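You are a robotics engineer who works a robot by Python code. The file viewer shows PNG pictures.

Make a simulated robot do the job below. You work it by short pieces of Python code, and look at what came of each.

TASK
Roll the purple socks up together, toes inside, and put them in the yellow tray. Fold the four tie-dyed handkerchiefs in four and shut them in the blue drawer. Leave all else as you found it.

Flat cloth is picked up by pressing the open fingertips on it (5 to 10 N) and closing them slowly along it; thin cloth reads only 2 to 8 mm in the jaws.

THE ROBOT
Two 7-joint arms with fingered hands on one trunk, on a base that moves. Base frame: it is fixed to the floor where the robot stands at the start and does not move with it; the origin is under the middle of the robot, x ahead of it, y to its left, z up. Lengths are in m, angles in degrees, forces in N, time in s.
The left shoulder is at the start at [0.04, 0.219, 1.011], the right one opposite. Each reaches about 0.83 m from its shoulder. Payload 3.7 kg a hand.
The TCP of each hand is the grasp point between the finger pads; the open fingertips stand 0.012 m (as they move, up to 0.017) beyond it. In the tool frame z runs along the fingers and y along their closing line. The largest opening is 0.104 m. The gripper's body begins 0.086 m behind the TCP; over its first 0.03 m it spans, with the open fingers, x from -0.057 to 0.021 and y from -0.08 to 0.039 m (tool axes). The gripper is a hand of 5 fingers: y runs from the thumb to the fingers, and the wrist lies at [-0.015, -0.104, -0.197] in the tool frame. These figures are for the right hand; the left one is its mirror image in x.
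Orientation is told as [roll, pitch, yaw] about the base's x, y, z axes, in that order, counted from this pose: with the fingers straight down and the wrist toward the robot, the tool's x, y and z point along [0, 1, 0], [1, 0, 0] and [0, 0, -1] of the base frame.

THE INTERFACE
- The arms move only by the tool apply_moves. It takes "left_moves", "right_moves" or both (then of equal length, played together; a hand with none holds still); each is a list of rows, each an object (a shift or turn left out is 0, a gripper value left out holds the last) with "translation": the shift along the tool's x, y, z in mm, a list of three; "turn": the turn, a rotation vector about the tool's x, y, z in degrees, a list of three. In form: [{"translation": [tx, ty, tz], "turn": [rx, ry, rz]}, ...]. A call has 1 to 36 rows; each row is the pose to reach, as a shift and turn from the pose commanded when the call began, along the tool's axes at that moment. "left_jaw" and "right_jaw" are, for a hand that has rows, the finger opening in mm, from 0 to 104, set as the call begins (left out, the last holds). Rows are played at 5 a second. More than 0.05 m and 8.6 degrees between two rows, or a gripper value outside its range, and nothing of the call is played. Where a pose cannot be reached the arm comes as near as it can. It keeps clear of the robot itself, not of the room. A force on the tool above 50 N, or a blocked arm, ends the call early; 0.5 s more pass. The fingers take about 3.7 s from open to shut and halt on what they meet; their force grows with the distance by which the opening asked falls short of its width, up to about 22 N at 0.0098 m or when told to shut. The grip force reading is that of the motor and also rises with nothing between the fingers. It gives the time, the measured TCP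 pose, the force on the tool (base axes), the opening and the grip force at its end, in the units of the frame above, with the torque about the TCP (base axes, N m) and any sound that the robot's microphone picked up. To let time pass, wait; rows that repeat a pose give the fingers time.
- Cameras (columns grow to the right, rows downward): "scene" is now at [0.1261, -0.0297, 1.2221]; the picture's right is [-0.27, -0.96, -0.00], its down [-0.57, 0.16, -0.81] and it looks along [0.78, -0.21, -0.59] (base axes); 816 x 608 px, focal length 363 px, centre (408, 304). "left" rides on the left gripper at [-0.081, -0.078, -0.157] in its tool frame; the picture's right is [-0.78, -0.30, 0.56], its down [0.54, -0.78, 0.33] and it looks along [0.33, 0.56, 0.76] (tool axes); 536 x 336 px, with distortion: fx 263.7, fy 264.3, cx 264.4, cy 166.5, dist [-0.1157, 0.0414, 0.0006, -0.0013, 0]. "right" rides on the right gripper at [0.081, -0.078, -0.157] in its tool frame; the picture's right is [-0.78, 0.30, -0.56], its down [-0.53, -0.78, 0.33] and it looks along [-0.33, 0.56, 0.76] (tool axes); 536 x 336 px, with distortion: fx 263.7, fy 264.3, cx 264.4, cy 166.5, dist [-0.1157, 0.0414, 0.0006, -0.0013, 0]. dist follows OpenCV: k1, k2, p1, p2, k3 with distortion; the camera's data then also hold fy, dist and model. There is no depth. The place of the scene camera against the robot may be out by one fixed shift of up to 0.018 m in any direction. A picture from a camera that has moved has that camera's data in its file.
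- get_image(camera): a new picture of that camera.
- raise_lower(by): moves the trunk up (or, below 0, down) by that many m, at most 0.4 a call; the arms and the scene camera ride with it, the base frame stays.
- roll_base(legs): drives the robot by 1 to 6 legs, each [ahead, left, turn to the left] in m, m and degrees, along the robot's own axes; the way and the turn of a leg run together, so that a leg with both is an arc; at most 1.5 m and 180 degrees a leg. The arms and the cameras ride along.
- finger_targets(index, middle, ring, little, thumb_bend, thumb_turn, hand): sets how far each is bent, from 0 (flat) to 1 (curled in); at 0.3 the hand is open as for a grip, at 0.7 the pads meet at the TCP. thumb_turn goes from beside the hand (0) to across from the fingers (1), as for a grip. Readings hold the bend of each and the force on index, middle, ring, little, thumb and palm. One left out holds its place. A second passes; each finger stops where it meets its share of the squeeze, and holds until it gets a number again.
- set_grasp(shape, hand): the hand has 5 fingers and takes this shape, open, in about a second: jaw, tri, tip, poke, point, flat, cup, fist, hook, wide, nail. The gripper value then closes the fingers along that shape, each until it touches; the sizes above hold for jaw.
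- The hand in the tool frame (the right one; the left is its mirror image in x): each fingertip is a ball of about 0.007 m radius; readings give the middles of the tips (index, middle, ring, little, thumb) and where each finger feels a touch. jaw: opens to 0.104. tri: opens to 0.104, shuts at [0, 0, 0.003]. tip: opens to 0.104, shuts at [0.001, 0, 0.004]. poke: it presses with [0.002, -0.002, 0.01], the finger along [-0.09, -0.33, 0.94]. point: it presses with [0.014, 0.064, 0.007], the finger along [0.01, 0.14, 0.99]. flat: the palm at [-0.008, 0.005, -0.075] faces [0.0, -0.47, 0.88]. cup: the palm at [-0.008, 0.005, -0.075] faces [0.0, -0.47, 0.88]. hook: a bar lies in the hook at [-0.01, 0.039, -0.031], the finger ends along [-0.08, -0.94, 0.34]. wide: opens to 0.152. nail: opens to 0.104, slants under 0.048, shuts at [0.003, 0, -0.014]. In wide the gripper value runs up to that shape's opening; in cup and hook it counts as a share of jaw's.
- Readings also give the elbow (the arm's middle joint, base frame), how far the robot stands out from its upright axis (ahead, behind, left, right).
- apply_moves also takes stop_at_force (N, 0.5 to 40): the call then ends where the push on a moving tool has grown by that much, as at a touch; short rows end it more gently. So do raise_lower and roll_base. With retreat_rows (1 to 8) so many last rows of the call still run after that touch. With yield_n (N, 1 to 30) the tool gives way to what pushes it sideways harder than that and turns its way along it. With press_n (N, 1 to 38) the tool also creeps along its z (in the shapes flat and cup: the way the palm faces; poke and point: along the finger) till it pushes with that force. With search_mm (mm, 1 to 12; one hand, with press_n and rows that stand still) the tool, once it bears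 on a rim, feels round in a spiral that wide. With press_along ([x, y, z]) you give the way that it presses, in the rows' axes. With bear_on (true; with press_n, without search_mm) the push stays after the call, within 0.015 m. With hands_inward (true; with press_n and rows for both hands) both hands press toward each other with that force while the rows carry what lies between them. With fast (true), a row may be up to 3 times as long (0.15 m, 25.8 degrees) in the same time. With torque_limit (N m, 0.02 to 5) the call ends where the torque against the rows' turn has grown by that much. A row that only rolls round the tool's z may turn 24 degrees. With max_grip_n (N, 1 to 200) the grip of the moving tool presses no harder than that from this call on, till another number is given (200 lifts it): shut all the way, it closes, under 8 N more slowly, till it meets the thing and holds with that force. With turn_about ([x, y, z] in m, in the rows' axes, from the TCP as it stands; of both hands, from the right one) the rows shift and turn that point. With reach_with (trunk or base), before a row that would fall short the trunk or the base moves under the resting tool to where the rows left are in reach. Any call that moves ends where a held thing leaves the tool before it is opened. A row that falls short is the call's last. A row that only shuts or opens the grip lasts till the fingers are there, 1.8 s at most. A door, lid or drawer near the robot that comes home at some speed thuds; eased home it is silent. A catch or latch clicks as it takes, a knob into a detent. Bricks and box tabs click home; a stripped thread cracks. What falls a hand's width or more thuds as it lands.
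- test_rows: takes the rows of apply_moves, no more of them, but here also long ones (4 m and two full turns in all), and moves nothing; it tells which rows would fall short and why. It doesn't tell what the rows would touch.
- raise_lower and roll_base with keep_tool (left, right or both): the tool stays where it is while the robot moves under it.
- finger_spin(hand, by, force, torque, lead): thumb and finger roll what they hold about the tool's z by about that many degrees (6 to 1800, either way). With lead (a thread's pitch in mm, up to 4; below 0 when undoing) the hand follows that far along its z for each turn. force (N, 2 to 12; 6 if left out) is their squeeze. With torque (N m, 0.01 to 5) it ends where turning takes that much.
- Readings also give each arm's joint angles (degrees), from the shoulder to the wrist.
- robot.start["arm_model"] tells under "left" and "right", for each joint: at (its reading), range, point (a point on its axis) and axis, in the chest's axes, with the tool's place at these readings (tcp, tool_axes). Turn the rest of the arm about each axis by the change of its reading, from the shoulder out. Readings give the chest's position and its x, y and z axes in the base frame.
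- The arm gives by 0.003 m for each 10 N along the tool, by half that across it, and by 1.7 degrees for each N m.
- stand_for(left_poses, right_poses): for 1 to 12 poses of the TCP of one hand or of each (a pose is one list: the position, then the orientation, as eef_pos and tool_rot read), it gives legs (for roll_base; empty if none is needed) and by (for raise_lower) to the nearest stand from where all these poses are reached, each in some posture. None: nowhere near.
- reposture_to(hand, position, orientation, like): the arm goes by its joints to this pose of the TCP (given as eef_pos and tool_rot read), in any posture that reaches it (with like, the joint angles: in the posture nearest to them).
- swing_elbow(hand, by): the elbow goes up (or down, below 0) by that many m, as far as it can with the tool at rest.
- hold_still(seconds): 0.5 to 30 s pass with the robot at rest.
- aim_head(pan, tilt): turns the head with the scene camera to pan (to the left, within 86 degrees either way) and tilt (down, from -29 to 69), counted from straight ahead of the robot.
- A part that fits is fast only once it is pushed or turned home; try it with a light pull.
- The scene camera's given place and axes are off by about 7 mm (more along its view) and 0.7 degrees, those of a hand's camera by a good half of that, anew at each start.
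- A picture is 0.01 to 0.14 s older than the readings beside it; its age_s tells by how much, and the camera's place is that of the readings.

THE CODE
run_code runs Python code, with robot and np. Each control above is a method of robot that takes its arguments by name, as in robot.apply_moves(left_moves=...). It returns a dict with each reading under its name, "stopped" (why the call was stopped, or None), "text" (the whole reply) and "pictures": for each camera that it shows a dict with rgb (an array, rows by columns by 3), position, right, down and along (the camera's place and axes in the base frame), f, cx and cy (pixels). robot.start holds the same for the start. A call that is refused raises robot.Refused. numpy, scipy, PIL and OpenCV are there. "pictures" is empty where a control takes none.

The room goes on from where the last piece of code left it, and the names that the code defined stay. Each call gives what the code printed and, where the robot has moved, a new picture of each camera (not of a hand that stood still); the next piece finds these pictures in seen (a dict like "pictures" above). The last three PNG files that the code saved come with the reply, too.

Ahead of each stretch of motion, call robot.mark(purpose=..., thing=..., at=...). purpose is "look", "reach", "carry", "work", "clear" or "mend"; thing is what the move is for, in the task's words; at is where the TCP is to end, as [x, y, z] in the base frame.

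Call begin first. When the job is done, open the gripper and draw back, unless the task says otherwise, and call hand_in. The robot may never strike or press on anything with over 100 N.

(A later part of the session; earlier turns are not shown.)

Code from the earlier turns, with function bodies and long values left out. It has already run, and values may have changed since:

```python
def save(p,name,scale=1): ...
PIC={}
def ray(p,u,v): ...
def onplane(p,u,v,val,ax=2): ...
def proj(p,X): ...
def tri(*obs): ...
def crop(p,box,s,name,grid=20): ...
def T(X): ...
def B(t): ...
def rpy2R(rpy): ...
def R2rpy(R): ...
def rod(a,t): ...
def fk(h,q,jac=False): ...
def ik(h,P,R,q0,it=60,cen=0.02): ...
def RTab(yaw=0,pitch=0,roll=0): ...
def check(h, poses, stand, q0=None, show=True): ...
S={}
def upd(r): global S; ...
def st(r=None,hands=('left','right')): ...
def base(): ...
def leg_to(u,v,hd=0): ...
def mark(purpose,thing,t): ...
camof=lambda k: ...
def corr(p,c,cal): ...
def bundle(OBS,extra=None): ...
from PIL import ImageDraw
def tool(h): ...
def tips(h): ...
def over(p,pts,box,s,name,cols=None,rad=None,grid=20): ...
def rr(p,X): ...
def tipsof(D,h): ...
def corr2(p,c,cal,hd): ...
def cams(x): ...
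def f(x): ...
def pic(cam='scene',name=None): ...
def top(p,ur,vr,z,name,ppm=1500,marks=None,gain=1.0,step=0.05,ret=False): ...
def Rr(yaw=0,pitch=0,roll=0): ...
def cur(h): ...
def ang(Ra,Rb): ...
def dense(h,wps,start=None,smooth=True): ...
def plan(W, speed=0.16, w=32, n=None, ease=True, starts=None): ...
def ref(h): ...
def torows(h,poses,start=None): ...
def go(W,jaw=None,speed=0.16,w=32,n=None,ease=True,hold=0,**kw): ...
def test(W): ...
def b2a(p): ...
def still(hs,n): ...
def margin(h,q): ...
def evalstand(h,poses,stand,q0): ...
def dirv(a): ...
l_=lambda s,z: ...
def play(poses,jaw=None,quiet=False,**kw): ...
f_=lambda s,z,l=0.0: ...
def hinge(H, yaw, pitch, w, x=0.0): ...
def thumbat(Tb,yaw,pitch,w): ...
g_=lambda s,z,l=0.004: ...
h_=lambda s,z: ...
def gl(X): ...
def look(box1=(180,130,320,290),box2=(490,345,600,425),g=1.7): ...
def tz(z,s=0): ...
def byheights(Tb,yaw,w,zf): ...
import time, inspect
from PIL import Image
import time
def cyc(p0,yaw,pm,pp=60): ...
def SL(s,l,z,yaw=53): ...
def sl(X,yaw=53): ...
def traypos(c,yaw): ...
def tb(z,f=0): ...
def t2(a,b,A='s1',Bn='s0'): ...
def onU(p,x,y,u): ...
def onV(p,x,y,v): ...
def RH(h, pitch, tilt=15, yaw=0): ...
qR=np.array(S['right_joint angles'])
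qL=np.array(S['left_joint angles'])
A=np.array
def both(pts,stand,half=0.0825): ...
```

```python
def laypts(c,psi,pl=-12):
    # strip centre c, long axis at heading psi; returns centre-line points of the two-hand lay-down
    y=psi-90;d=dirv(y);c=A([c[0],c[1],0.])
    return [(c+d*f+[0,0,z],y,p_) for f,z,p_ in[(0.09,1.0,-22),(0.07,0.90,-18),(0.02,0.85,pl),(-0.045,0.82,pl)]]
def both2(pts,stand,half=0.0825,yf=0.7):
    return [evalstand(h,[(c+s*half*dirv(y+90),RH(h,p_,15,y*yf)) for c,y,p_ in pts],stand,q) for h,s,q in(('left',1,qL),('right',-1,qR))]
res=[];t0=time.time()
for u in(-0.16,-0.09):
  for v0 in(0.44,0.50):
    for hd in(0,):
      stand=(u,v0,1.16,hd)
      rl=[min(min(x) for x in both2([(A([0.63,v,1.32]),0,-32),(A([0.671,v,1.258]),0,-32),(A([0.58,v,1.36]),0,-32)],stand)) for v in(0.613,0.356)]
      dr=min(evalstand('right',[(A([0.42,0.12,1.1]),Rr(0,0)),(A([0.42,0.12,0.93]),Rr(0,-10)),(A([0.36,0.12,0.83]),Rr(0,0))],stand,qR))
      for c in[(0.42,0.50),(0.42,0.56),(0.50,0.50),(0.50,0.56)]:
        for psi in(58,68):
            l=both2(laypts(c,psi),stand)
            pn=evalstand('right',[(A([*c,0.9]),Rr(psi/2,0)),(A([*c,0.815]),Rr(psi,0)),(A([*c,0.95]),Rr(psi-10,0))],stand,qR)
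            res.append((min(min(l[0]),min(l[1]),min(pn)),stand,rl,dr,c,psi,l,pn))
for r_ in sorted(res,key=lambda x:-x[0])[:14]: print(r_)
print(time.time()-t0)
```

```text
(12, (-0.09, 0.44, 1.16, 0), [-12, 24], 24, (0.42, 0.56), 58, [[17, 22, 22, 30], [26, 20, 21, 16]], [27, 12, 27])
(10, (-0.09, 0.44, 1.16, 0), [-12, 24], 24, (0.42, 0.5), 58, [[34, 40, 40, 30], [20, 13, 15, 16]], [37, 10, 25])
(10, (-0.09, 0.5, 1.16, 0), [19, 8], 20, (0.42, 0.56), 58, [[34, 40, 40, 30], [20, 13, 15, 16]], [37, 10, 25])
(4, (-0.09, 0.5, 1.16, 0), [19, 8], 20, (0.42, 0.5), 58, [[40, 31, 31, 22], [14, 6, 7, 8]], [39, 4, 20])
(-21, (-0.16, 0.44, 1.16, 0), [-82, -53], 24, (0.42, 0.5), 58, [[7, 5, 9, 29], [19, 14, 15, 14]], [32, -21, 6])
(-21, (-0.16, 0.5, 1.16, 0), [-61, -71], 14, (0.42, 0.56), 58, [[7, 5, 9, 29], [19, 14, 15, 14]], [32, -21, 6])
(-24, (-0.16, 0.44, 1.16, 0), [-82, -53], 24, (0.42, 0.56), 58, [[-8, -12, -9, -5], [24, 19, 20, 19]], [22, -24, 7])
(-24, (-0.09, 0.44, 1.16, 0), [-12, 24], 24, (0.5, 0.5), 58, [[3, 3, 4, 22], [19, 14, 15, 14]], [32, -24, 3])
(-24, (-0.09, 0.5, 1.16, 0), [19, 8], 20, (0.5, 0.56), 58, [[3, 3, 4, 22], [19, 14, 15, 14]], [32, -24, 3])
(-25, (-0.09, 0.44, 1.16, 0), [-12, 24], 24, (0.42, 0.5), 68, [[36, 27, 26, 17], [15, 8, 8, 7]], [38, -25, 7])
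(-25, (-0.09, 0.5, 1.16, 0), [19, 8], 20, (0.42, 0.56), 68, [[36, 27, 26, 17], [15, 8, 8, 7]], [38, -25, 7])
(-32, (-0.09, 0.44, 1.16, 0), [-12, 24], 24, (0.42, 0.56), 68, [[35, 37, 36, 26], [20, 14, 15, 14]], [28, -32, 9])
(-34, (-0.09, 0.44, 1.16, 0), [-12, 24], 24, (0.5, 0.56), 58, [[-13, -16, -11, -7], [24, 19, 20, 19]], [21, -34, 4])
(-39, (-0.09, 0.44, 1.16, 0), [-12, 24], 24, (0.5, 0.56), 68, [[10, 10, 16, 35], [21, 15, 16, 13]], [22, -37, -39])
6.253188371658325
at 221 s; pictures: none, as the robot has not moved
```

```python
RAIL=A([0.671,0,1.258]); DZ={'left':0.0,'right':0.002}
def railpose(h,v,back,pitch=-32,dy=0):
    a=np.radians(-pitch);zd=A([np.sin(a),0,-np.cos(a)]);yd=A([np.cos(a),0,np.sin(a)])
    return (RAIL+[0,v,DZ[h]]-zd*back+yd*dy,RH(h,pitch))
def railshot(name='a.png'):
    ims=[]
    for h in('left','right'):
        p=pic(h,h[0]+'x');box=(130,90,400,320);s=4
        im=Image.fromarray(np.clip(p['rgb']*1.3,0,255).astype(np.uint8)).crop(box).resize(((box[2]-box[0])*s,(box[3]-box[1])*s),Image.BICUBIC);d=ImageDraw.Draw(im)
        v0=cur(h)[0][1]
        for v in np.arange(v0-0.12,v0+0.12,0.01):
            x,y=proj(p,B(RAIL+[0,v,0]))[:2];x=(x-box[0]+.5)*s;y=(y-box[1]+.5)*s;d.ellipse([x-2,y-2,x+2,y+2],fill=(255,0,0))
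        ims.append(im)
    o=Image.new('RGB',(ims[0].width*2,ims[0].height));o.paste(ims[0],(0,0));o.paste(ims[1],(ims[0].width,0));o.save(name)
from PIL import ImageDraw
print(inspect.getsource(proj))
vL,vR=0.9705,0.8075
mark('reach','blue handkerchief',(0.64,0.889,1.31))
W={'left':[((0.50,1.05,1.26),RH('left',-28,10)),((0.585,0.985,1.32),RH('left',-32)),railpose('left',vL,0.055)],
   'right':[((0.50,0.78,1.22),RH('right',-24,10)),((0.585,0.80,1.32),RH('right',-32)),railpose('right',vR,0.055)]}
test(W)
go(W,jaw={'left':46,'right':46},speed=0.18)
railshot()
```

```text
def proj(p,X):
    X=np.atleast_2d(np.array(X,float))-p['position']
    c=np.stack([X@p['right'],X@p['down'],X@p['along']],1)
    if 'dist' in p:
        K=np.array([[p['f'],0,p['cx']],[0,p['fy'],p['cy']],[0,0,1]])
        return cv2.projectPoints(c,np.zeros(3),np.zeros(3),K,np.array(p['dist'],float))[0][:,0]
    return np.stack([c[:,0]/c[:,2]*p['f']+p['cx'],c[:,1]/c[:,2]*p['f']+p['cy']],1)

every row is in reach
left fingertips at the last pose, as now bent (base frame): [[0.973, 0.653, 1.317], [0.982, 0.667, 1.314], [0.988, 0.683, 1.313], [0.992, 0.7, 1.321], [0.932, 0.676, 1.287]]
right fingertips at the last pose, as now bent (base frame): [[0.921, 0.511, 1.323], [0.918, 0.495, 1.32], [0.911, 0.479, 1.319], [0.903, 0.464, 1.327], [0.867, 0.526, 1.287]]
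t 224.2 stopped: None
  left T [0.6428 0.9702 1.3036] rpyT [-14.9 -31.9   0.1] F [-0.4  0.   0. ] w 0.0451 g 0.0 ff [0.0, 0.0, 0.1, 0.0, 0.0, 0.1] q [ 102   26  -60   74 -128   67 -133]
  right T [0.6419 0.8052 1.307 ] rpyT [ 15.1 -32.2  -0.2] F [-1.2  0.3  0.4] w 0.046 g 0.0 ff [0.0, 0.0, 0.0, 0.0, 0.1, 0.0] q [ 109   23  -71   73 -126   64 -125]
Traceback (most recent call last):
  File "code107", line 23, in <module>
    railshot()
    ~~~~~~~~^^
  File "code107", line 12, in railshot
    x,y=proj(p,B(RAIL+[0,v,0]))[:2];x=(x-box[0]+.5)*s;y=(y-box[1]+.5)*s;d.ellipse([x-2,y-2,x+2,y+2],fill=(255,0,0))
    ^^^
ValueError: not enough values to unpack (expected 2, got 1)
at 224 s; pictures: scene, right, left
```

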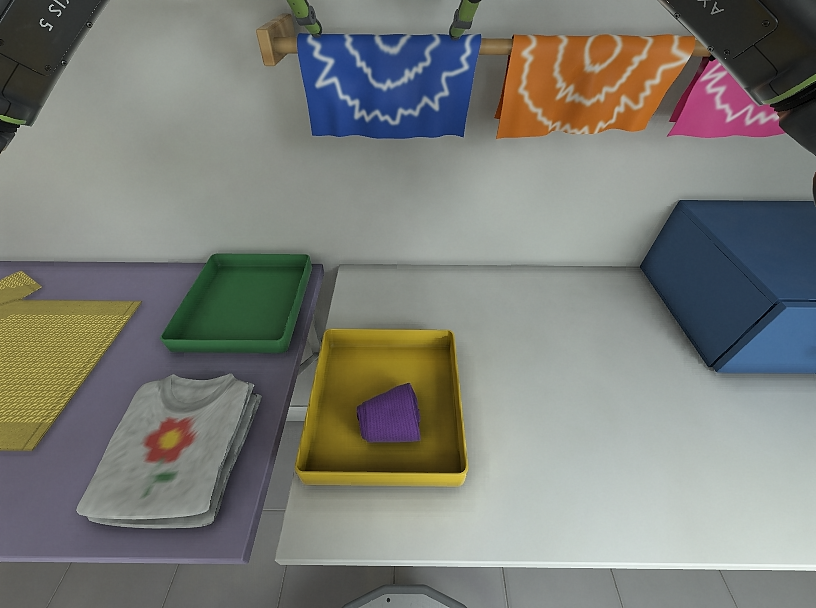

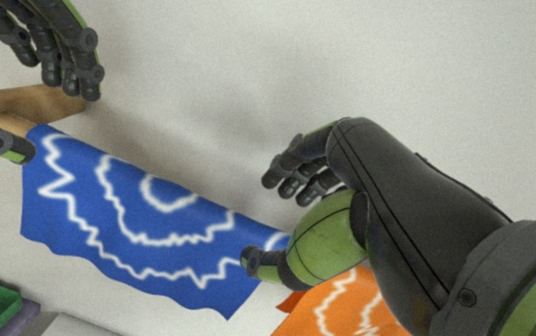

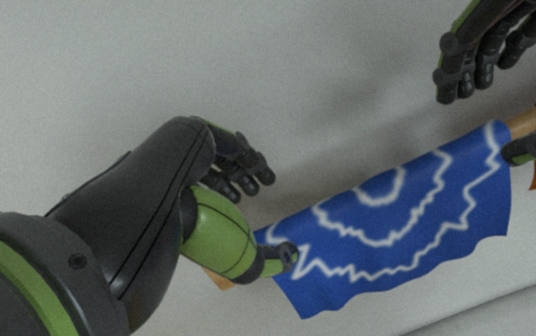

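```python
def railshot(name='a.png'):
    ims=[]
    for h in('left','right'):
        p=pic(h,h[0]+'x');box=(0,60,400,336) if h=='right' else (136,60,536,336);s=3
        im=Image.fromarray(np.clip(p['rgb']*1.3,0,255).astype(np.uint8)).crop(box).resize(((box[2]-box[0])*s,(box[3]-box[1])*s),Image.BICUBIC);d=ImageDraw.Draw(im)
        v0=cur(h)[0][1]
        for v in np.arange(np.round(v0,2)-0.25,v0+0.25,0.01):
            X=RAIL+[0,v,0];c=T(p['position']);n=np.cross(X-c,[0,1,0]);n/=np.linalg.norm(n)
            for k,col in((0,(255,0,0)),(0.0087,(255,255,0)),(-0.0087,(255,255,0))):
                x,y=proj(p,B(X+k*n))[0];x=(x-box[0]+.5)*s;y=(y-box[1]+.5)*s;d.ellipse([x-1.5,y-1.5,x+1.5,y+1.5],fill=col)
        ims.append(im)
    o=Image.new('RGB',(ims[0].width,ims[0].height*2));o.paste(ims[0],(0,0));o.paste(ims[1],(0,ims[0].height));o.save(name)
railshot()
for a,b in[((378,189),(167,194)),((305,320),(23,240)),((507,235),(227,319)),((253,232),(40,123))]:
    X,e=tri((PIC['lx'],*a),(PIC['rx'],*b));print(T(X),e)
```

```text
[0.6718 0.8837 1.2629] [0.0018, 0.0018]
[0.6583 1.001  1.1491] [0.0006, 0.0006]
[0.6599 0.7787 1.151 ] [0.0014, 0.0014]
[0.6601 0.9938 1.2839] [0.001, 0.001]
at 224 s; pictures: a.png
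```

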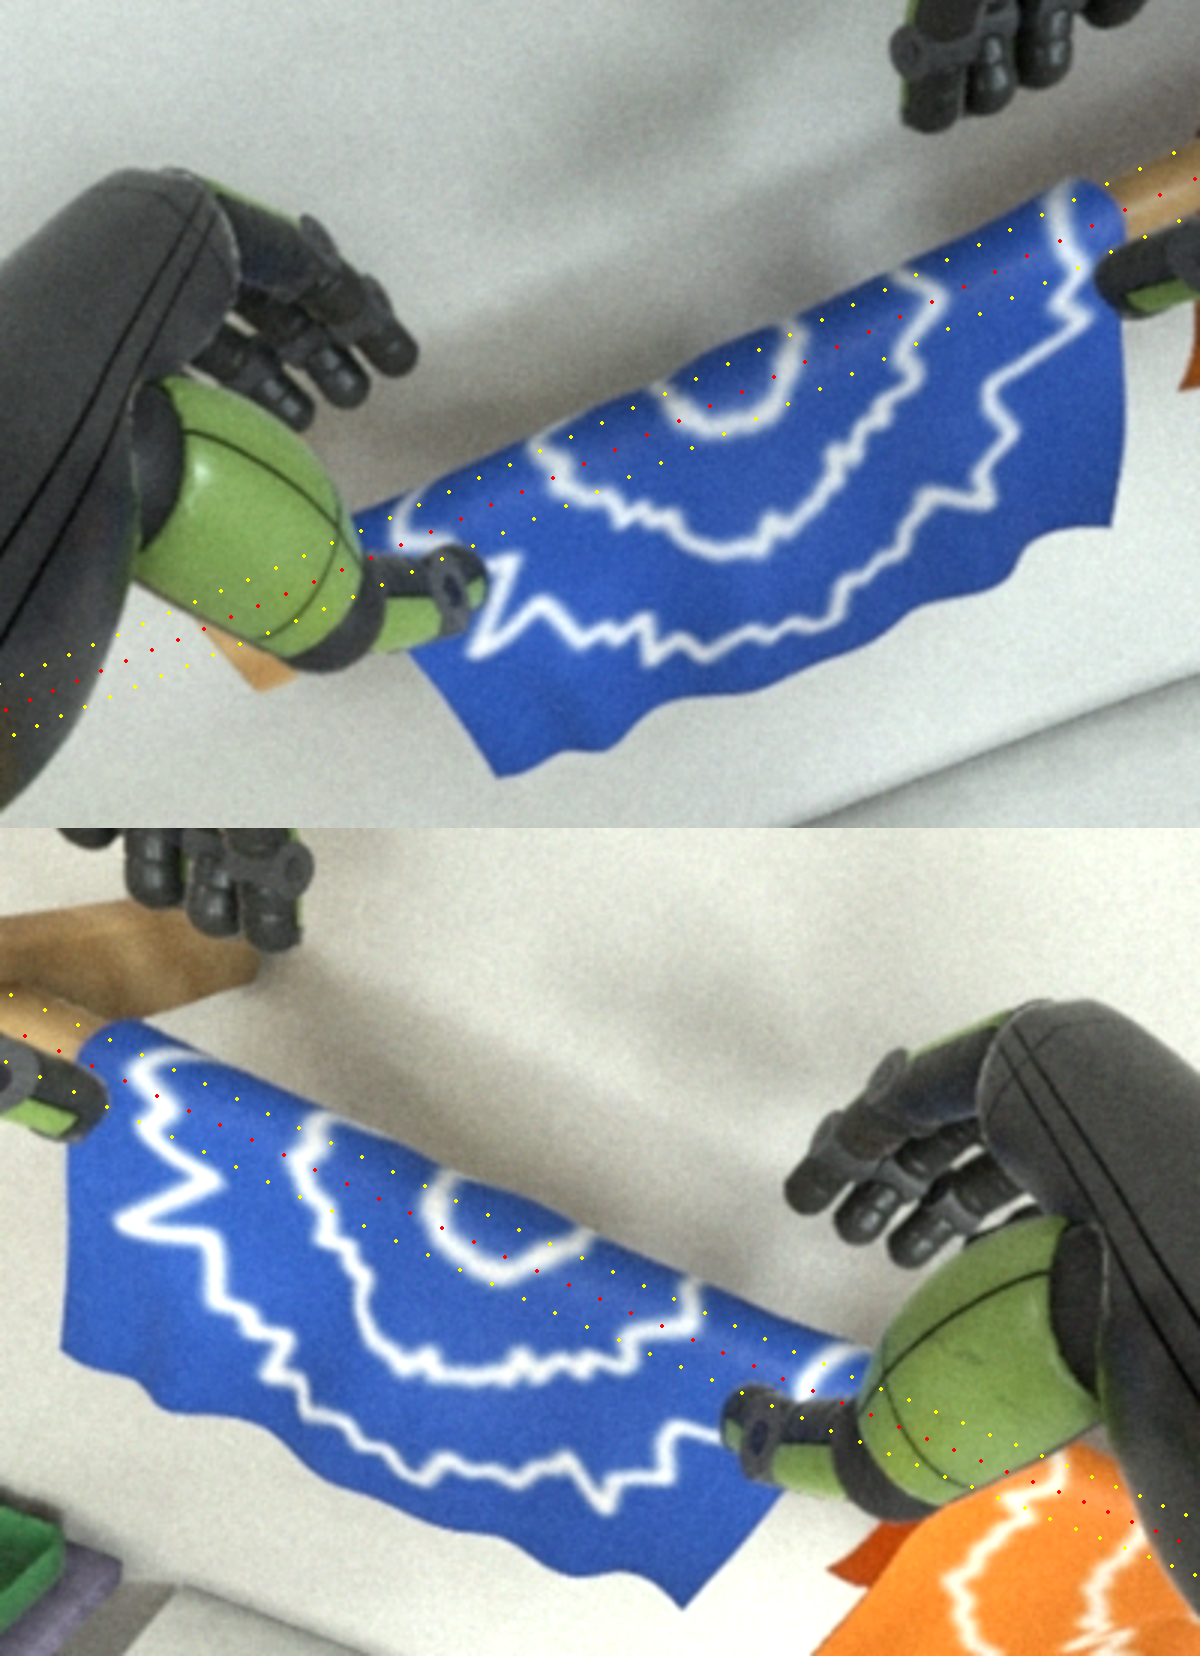

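```python
RAIL=A([0.672,0,1.260]); DZ={'left':0.0,'right':0.001}
vL,vR=0.969,0.806
mark('reach','blue handkerchief',(0.673,0.887,1.258))
go({'left':[railpose('left',vL,-0.002)],'right':[railpose('right',vR,-0.002)]},speed=0.07)
play(still(['left','right'],5),jaw={'left':0,'right':0},max_grip_n=10)
print(S['left_fingertips'],S['right_fingertips'])
print(T(tips('left')),T(tips('right')))
railshot()
```

```text
t 225.8 stopped: None
  left T [0.6734 0.9696 1.2584] rpyT [-15.  -32.    0.1] F [-0.4  0.2  0.4] w 0.0451 g 0.1 ff [0.1, 0.0, 0.0, 0.0, 0.0, 0.1] q [  98   25  -62   72 -130   61 -133]
  right T [0.6721 0.8043 1.2606] rpyT [ 15.1 -32.2  -0.2] F [-1.1  0.3  0.6] w 0.046 g 0.2 ff [0.1, 0.0, 0.1, 0.0, 0.1, 0.0] q [ 104   22  -73   71 -129   58 -124]
t 228.9 stopped: None
  left T [0.6759 0.9698 1.2579] rpyT [-14.9 -32.1  -0.1] F [5.4 0.6 2.2] w 0.0046 g 9.7 ff [0.6, 0.0, 0.1, 1.9, 0.9, 0.0] q [  98   25  -62   72 -130   61 -133]
  right T [0.6747 0.8036 1.2588] rpyT [ 14.9 -32.2   0.1] F [ 4.7 -0.4  0.7] w 0.0061 g 9.8 ff [0.0, 0.0, 0.1, 2.5, 0.8, 0.0] q [ 104   23  -73   71 -129   58 -124]
[[-0.0061, 0.0084, 0.0059], [0.011, 0.0084, 0.0052], [0.0275, 0.0059, 0.002], [0.0439, 0.0094, -0.0116], [0.0001, -0.0192, 0.0035]] [[0.0057, 0.0123, 0.0053], [-0.0122, 0.0102, 0.0045], [-0.0278, 0.0092, 0.0005], [-0.0429, 0.0118, -0.011], [-0.0003, -0.0141, 0.0023]]
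[[0.6852 0.9624 1.2589]
 [0.6872 0.9791 1.2557]
 [0.6857 0.9958 1.2534]
 [0.684  1.0152 1.2628]
 [0.6614 0.969  1.2448]] [[0.6871 0.8105 1.2623]
 [0.6874 0.793  1.2579]
 [0.6866 0.7769 1.2572]
 [0.685  0.7593 1.2647]
 [0.664  0.8039 1.2493]]
at 229 s; pictures: scene, right, left, a.png
```

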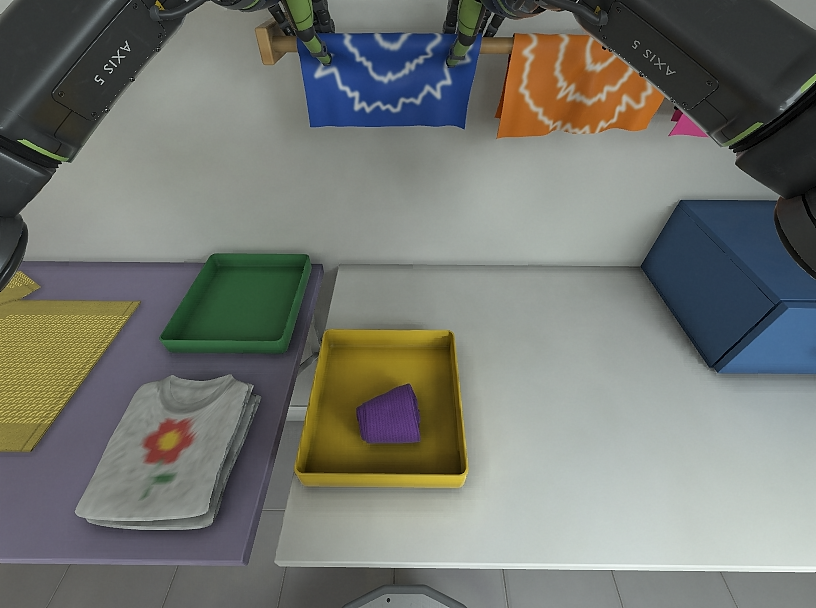

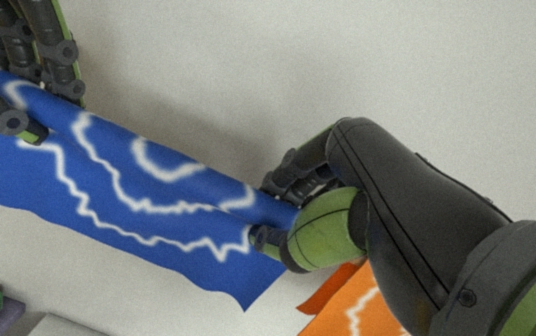

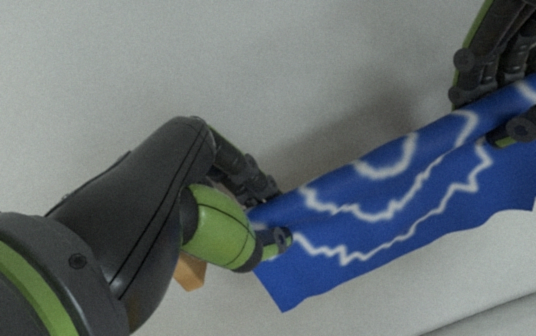

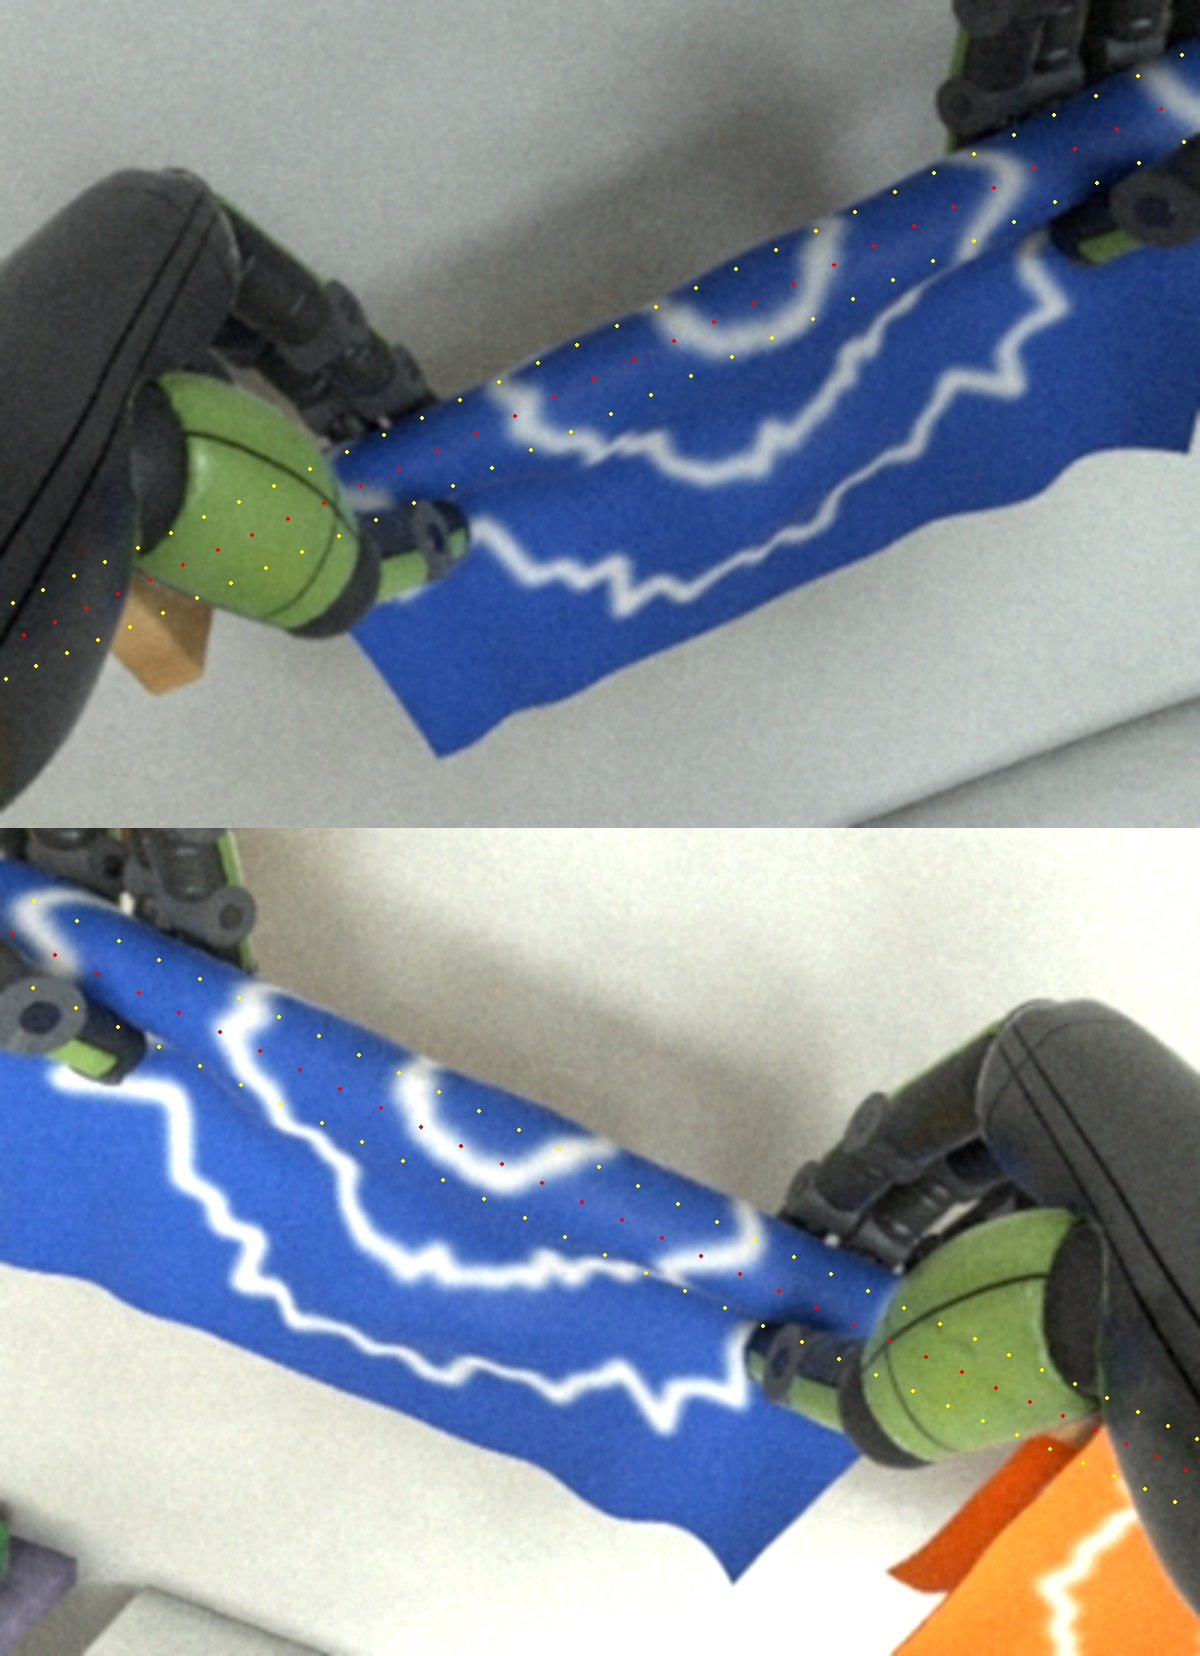

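```python
mark('work','blue handkerchief',(0.652,0.887,1.292))
bs=np.r_[np.linspace(0.0005,0.006,3),np.linspace(0.0075,0.024,14),0.026,0.029,0.033,0.038]
r=play({'left':[railpose('left',vL,b,dy=0.001) for b in bs],'right':[railpose('right',vR,b,dy=0.001) for b in bs]})
print(S['left_fingertips'],S['right_fingertips'])
railshot()
```

```text
t 233.6 stopped: None
  left T [0.6538 0.9688 1.2924] rpyT [-14.9 -32.    0.1] F [-0.1 -0.3 -0.1] w 0.0 g 10.0 ff [0.0, 0.0, 0.0, 0.0, 0.0, 0.0] q [ 102   25  -62   73 -128   65 -133]
  right T [0.6517 0.8041 1.2949] rpyT [ 15.1 -32.2  -0.2] F [-1.   0.3  0.8] w 0.0022 g 4.6 ff [0.1, 0.1, 0.0, 0.1, 0.0, 0.0] q [ 108   23  -72   72 -126   62 -125]
[[-0.0066, 0.0047, 0.0038], [0.0097, 0.0031, 0.0034], [0.0269, -0.001, -0.0011], [0.0423, 0.0084, -0.0119], [0.0003, -0.0095, 0.0021]] [[0.006, 0.0077, 0.0033], [-0.0113, 0.0049, 0.0041], [-0.0281, 0.0061, 0.0002], [-0.0425, 0.009, -0.0121], [0.0021, -0.0063, 0.002]]
at 234 s; pictures: scene, right, left, a.png
```

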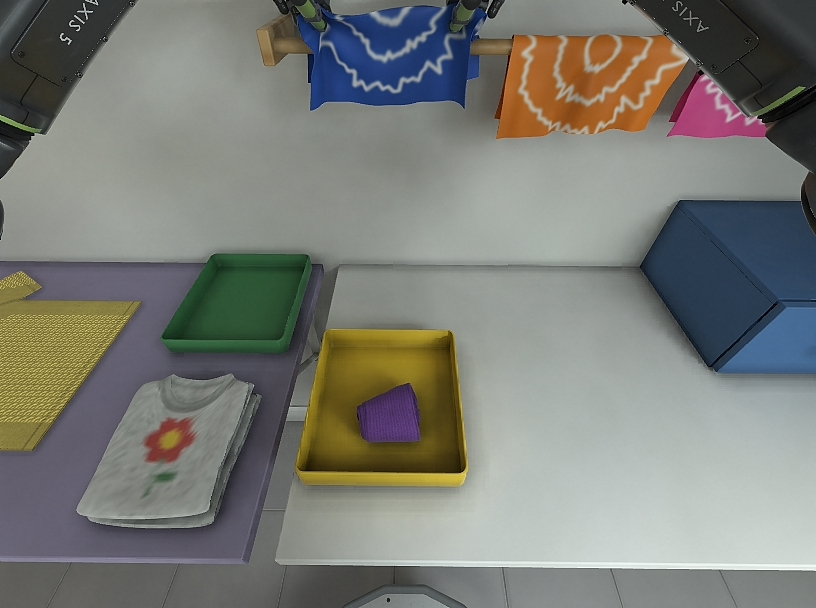

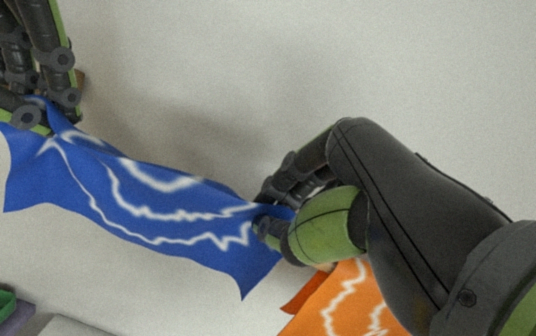

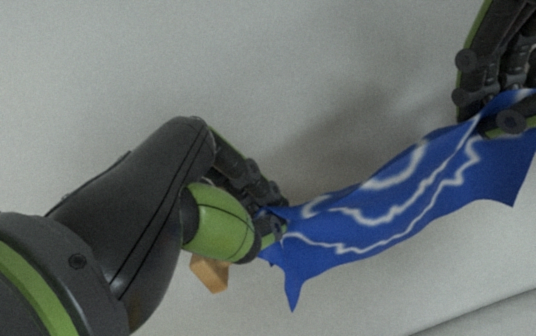

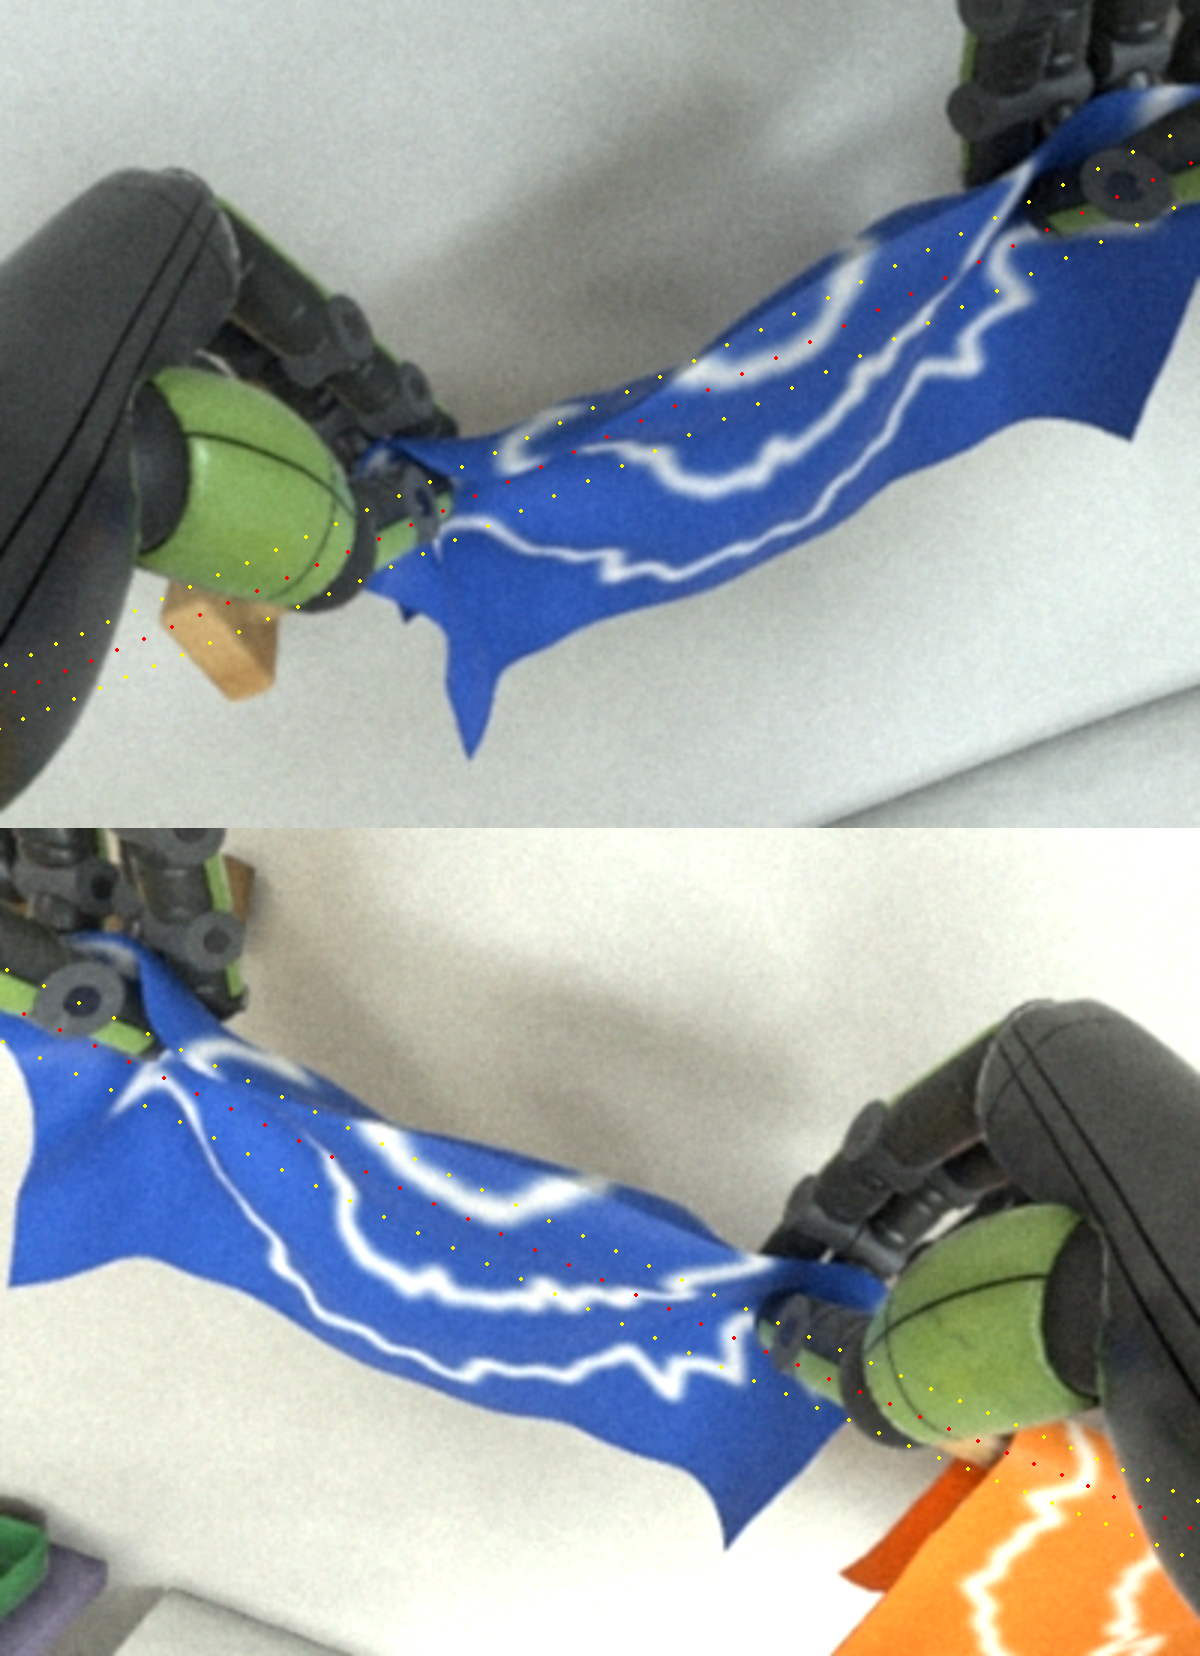

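```python
def two(pts,half,tilt=15,yf=0.7):
    # pts: (centre, yaw of the pair, pitch)
    return {h:[(A(c,float)+s*half*dirv(y+90)+[0,0,DZ[h]],RH(h,p_,tilt,y*yf)) for c,y,p_ in pts] for h,s in(('left',1),('right',-1))}
mark('carry','blue handkerchief',(0.47,0.52,1.05))
vc=0.8875
W=two([((0.640,vc,1.335),0,-32),((0.605,vc,1.365),0,-34),((0.555,vc,1.33),0,-32),((0.52,vc,1.22),0,-27),((0.51,vc+0.005,1.13),-4,-22)],0.083)
test(W)
go(W,speed=0.16)
p=pic('scene','sx');crop(p,(270,60,530,300),5,'a.png')
print(T(S['right_elbow']),T(S['left_elbow']))
```

```text
every row is in reach
left fingertips at the last pose, as now bent (base frame): [[0.838, 0.71, 1.13], [0.845, 0.725, 1.126], [0.849, 0.742, 1.124], [0.862, 0.756, 1.134], [0.83, 0.722, 1.125]]
right fingertips at the last pose, as now bent (base frame): [[0.775, 0.571, 1.133], [0.768, 0.556, 1.127], [0.761, 0.54, 1.127], [0.754, 0.524, 1.136], [0.761, 0.572, 1.128]]
t 236.9 stopped: None
  left T [0.5155 0.9762 1.1296] rpyT [-15.  -22.   -2.8] F [-0.1 -0.1  0.2] w 0.0 g 10.1 ff [0.0, 0.1, 0.0, 0.0, 0.0, 0.0] q [  86   45  -64  116 -130   73 -113]
  right T [0.5037 0.8088 1.1318] rpyT [ 15.2 -22.2  -2.9] F [-0.7  0.2  0.5] w 0.0018 g 4.4 ff [0.0, 0.0, 0.1, 0.1, 0.1, 0.0] q [  98   37  -78  117 -134   80  -94]
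[0.2733 0.4709 1.2   ] [0.2402 1.2972 1.152 ]
at 237 s; pictures: scene, right, left, a.png
```

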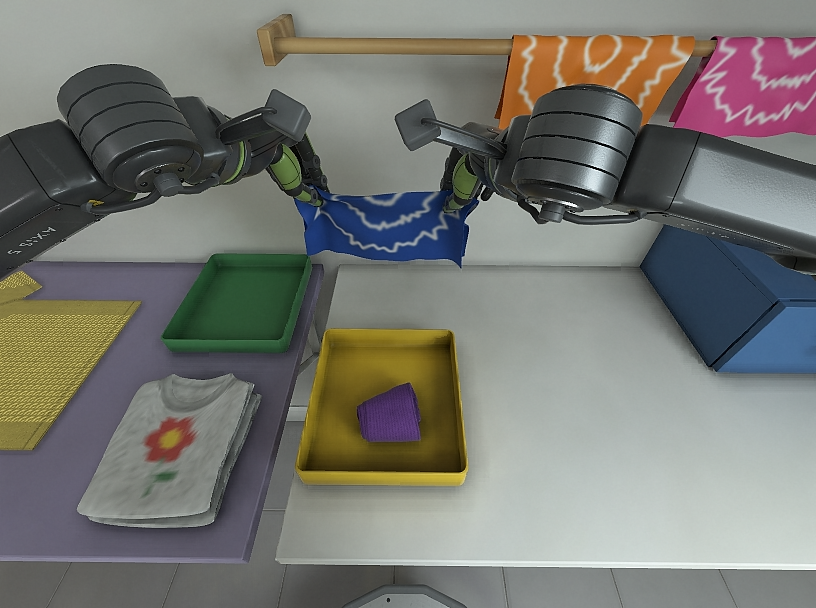

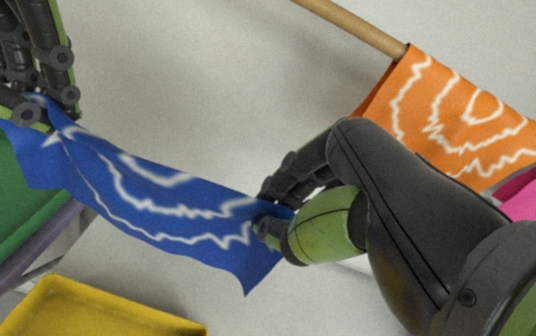

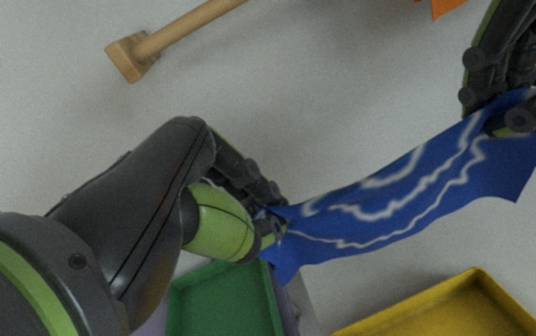

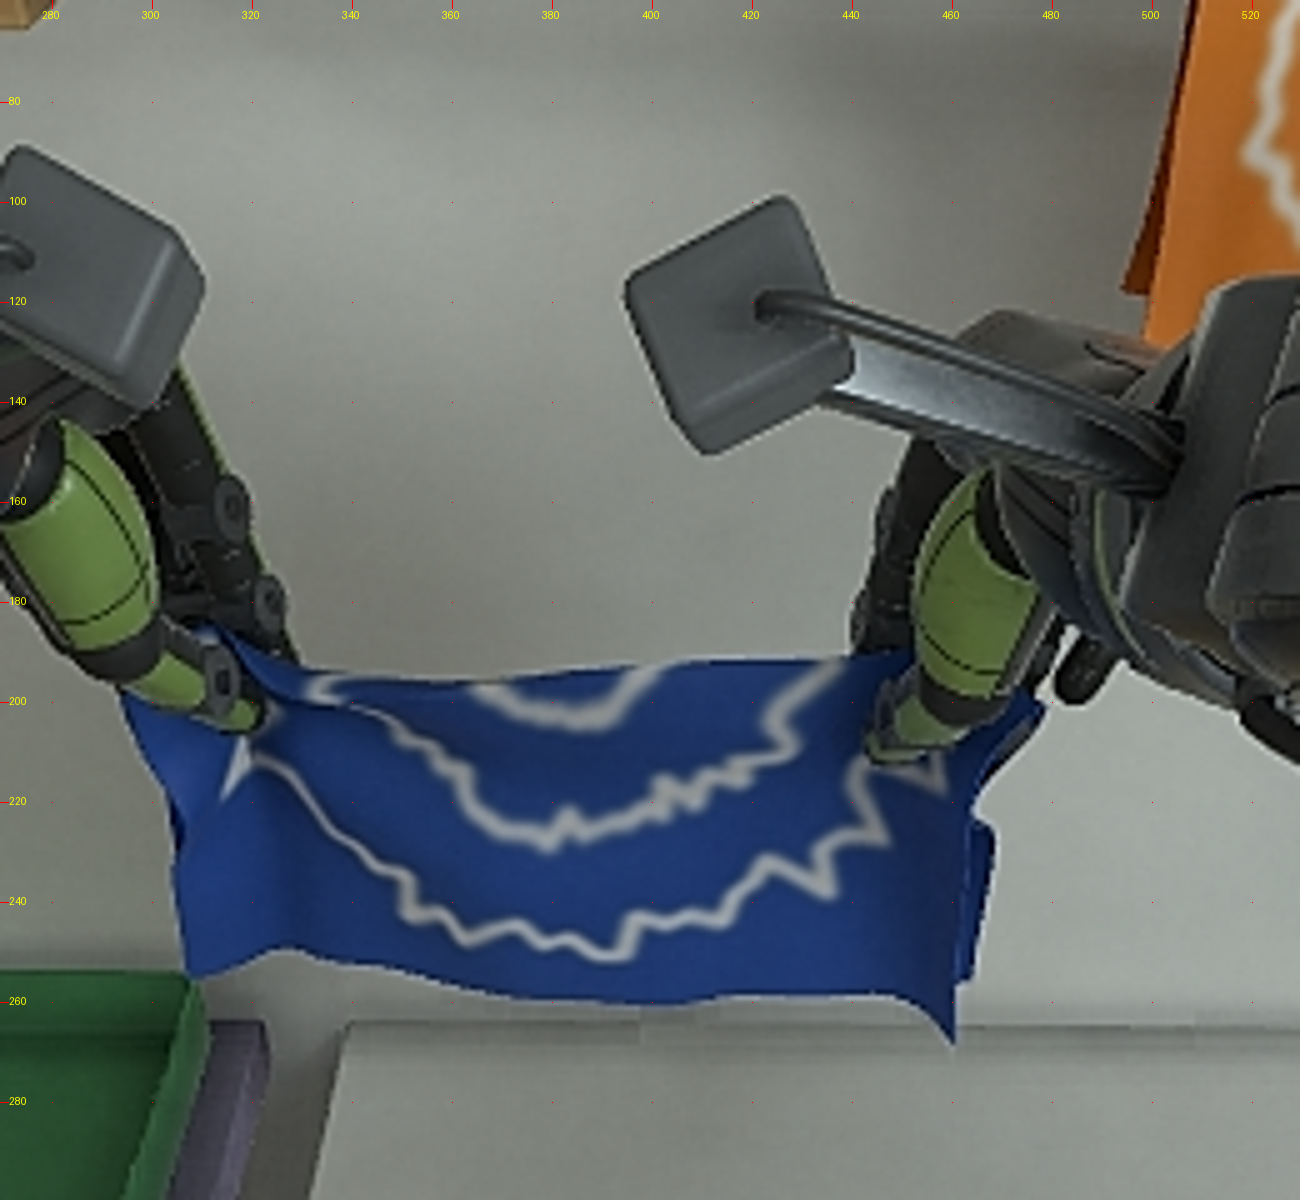

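```python
mark('carry','blue handkerchief',(0.362,0.574,0.82))
r=upd(robot.roll_base(legs=[leg_to(-0.08,0.475,0)])); CMD={}
print(r['stopped'],base())
DZ={'left':0.0,'right':0.004}
def laypath(c,y=-32,pl=-12):
    d=dirv(y);c=A([c[0],c[1],0.])
    return [(c+d*f+[0,0,z],yy,p_) for f,z,yy,p_ in[(0.105,1.0,y*0.75,-20),(0.11,0.935,y,-18),(0.075,0.885,y,-15),(0.02,0.846,y,pl),(-0.025,0.826,y,pl),(-0.048,0.819,y,pl)]]
W=two(laypath((0.40,0.55)),0.083)
test(W)
go(W,speed=0.14)
print(T(S['right_elbow']),T(S['left_elbow']))
p=pic('scene','sx');top('sx',(0.25,0.58),(0.37,0.73),0.804,'a.png',ppm=3000,gain=1.4,step=0.02)
```

```text
None (array([-0.0812,  0.4767]), 0.10000000000000142, 1.1602)
every row is in reach
left fingertips at the last pose, as now bent (base frame): [[0.609, 0.443, 0.819], [0.62, 0.455, 0.815], [0.63, 0.471, 0.814], [0.647, 0.478, 0.822], [0.605, 0.457, 0.816]]
right fingertips at the last pose, as now bent (base frame): [[0.489, 0.353, 0.823], [0.476, 0.342, 0.818], [0.463, 0.33, 0.817], [0.453, 0.315, 0.825], [0.475, 0.358, 0.82]]
t 244.2 stopped: None
  left T [0.4029 0.6443 0.8194] rpyT [-14.9 -12.2 -22.5] F [ 0.2 -0.5  0.4] w 0.0 g 10.5 ff [0.0, 0.0, 0.0, 0.0, 0.1, 0.0] q [  50   60  -75  110 -135   29 -136]
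  right T [0.3152 0.5043 0.8235] rpyT [ 15.2 -11.9 -22.6] F [-0.7  0.2  0.7] w 0.0018 g 4.2 ff [0.0, 0.0, 0.0, 0.1, 0.0, 0.0] q [  79    6 -117  117 -155  102  -33]
[0.2678 0.2452 1.0909] [0.0979 0.9628 1.052 ]
at 244 s; pictures: scene, right, left, a.png
```

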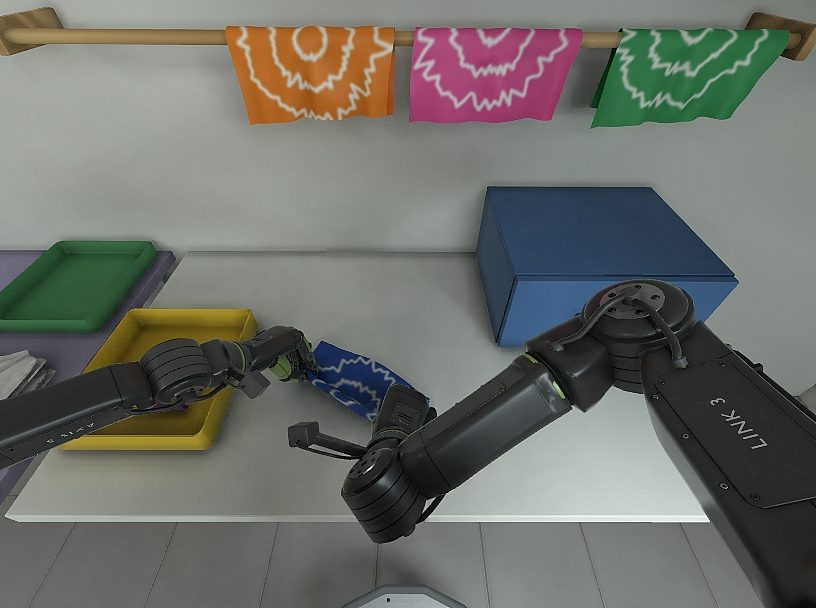

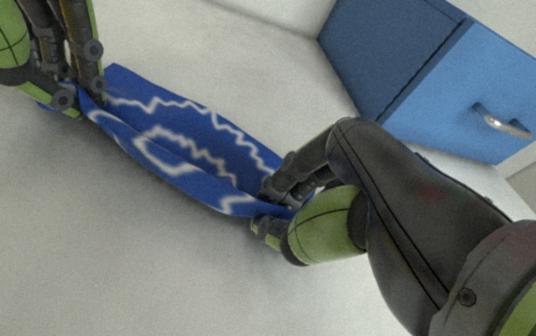

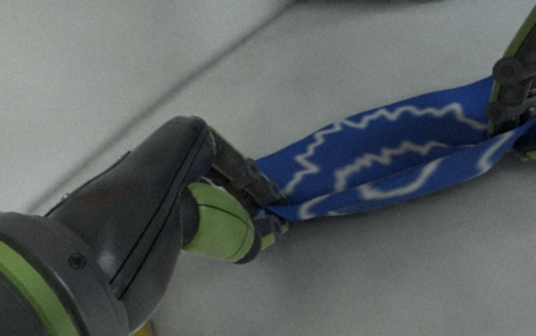

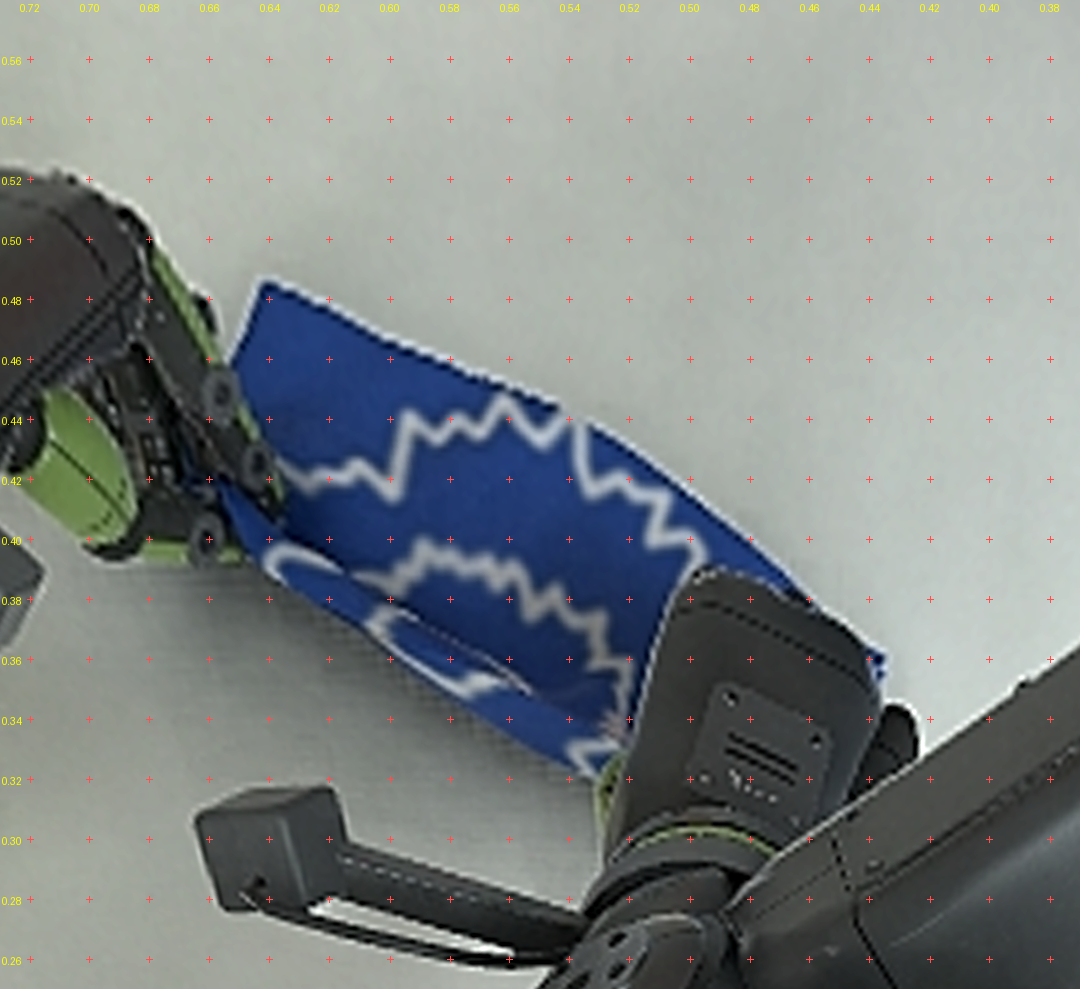

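```python
mark('clear','blue handkerchief',(0.34,0.585,0.83))
def release2(y=-32,w=40,n=7,up=0.004,extra=0.0):
    P={h:ref(h) for h in('left','right')};rows={h:[] for h in P}
    for i in range(1,n+1):
        wi=min(w,5.8*i)/1000
        for h in P: rows[h].append((P[h][0]-dirv(y)*(wi/2+extra*i/n)+[0,0,up*i/n+wi*0.1],P[h][1]))
    return play(rows,jaw={h:w for h in P})
release2()
p=pic('scene','sx');top('sx',(0.25,0.58),(0.37,0.73),0.804,'a.png',ppm=3000,gain=1.4,step=0.02)
```

```text
t 246.1 stopped: None
  left T [0.3866 0.6552 0.8276] rpyT [-14.9 -12.2 -22.5] F [ 0.  -0.3  0. ] w 0.04 g 0.1 ff [0.0, 0.0, 0.1, 0.0, 0.1, 0.1] q [  50   64  -75  113 -135   28 -135]
  right T [0.2986 0.5149 0.8312] rpyT [ 15.3 -12.  -22.6] F [-0.7 -0.3  0.2] w 0.0393 g 0.1 ff [0.0, 0.1, 0.0, 0.0, 0.1, 0.0] q [  81    2 -118  118 -151  104  -29]
at 246 s; pictures: scene, right, left, a.png
```

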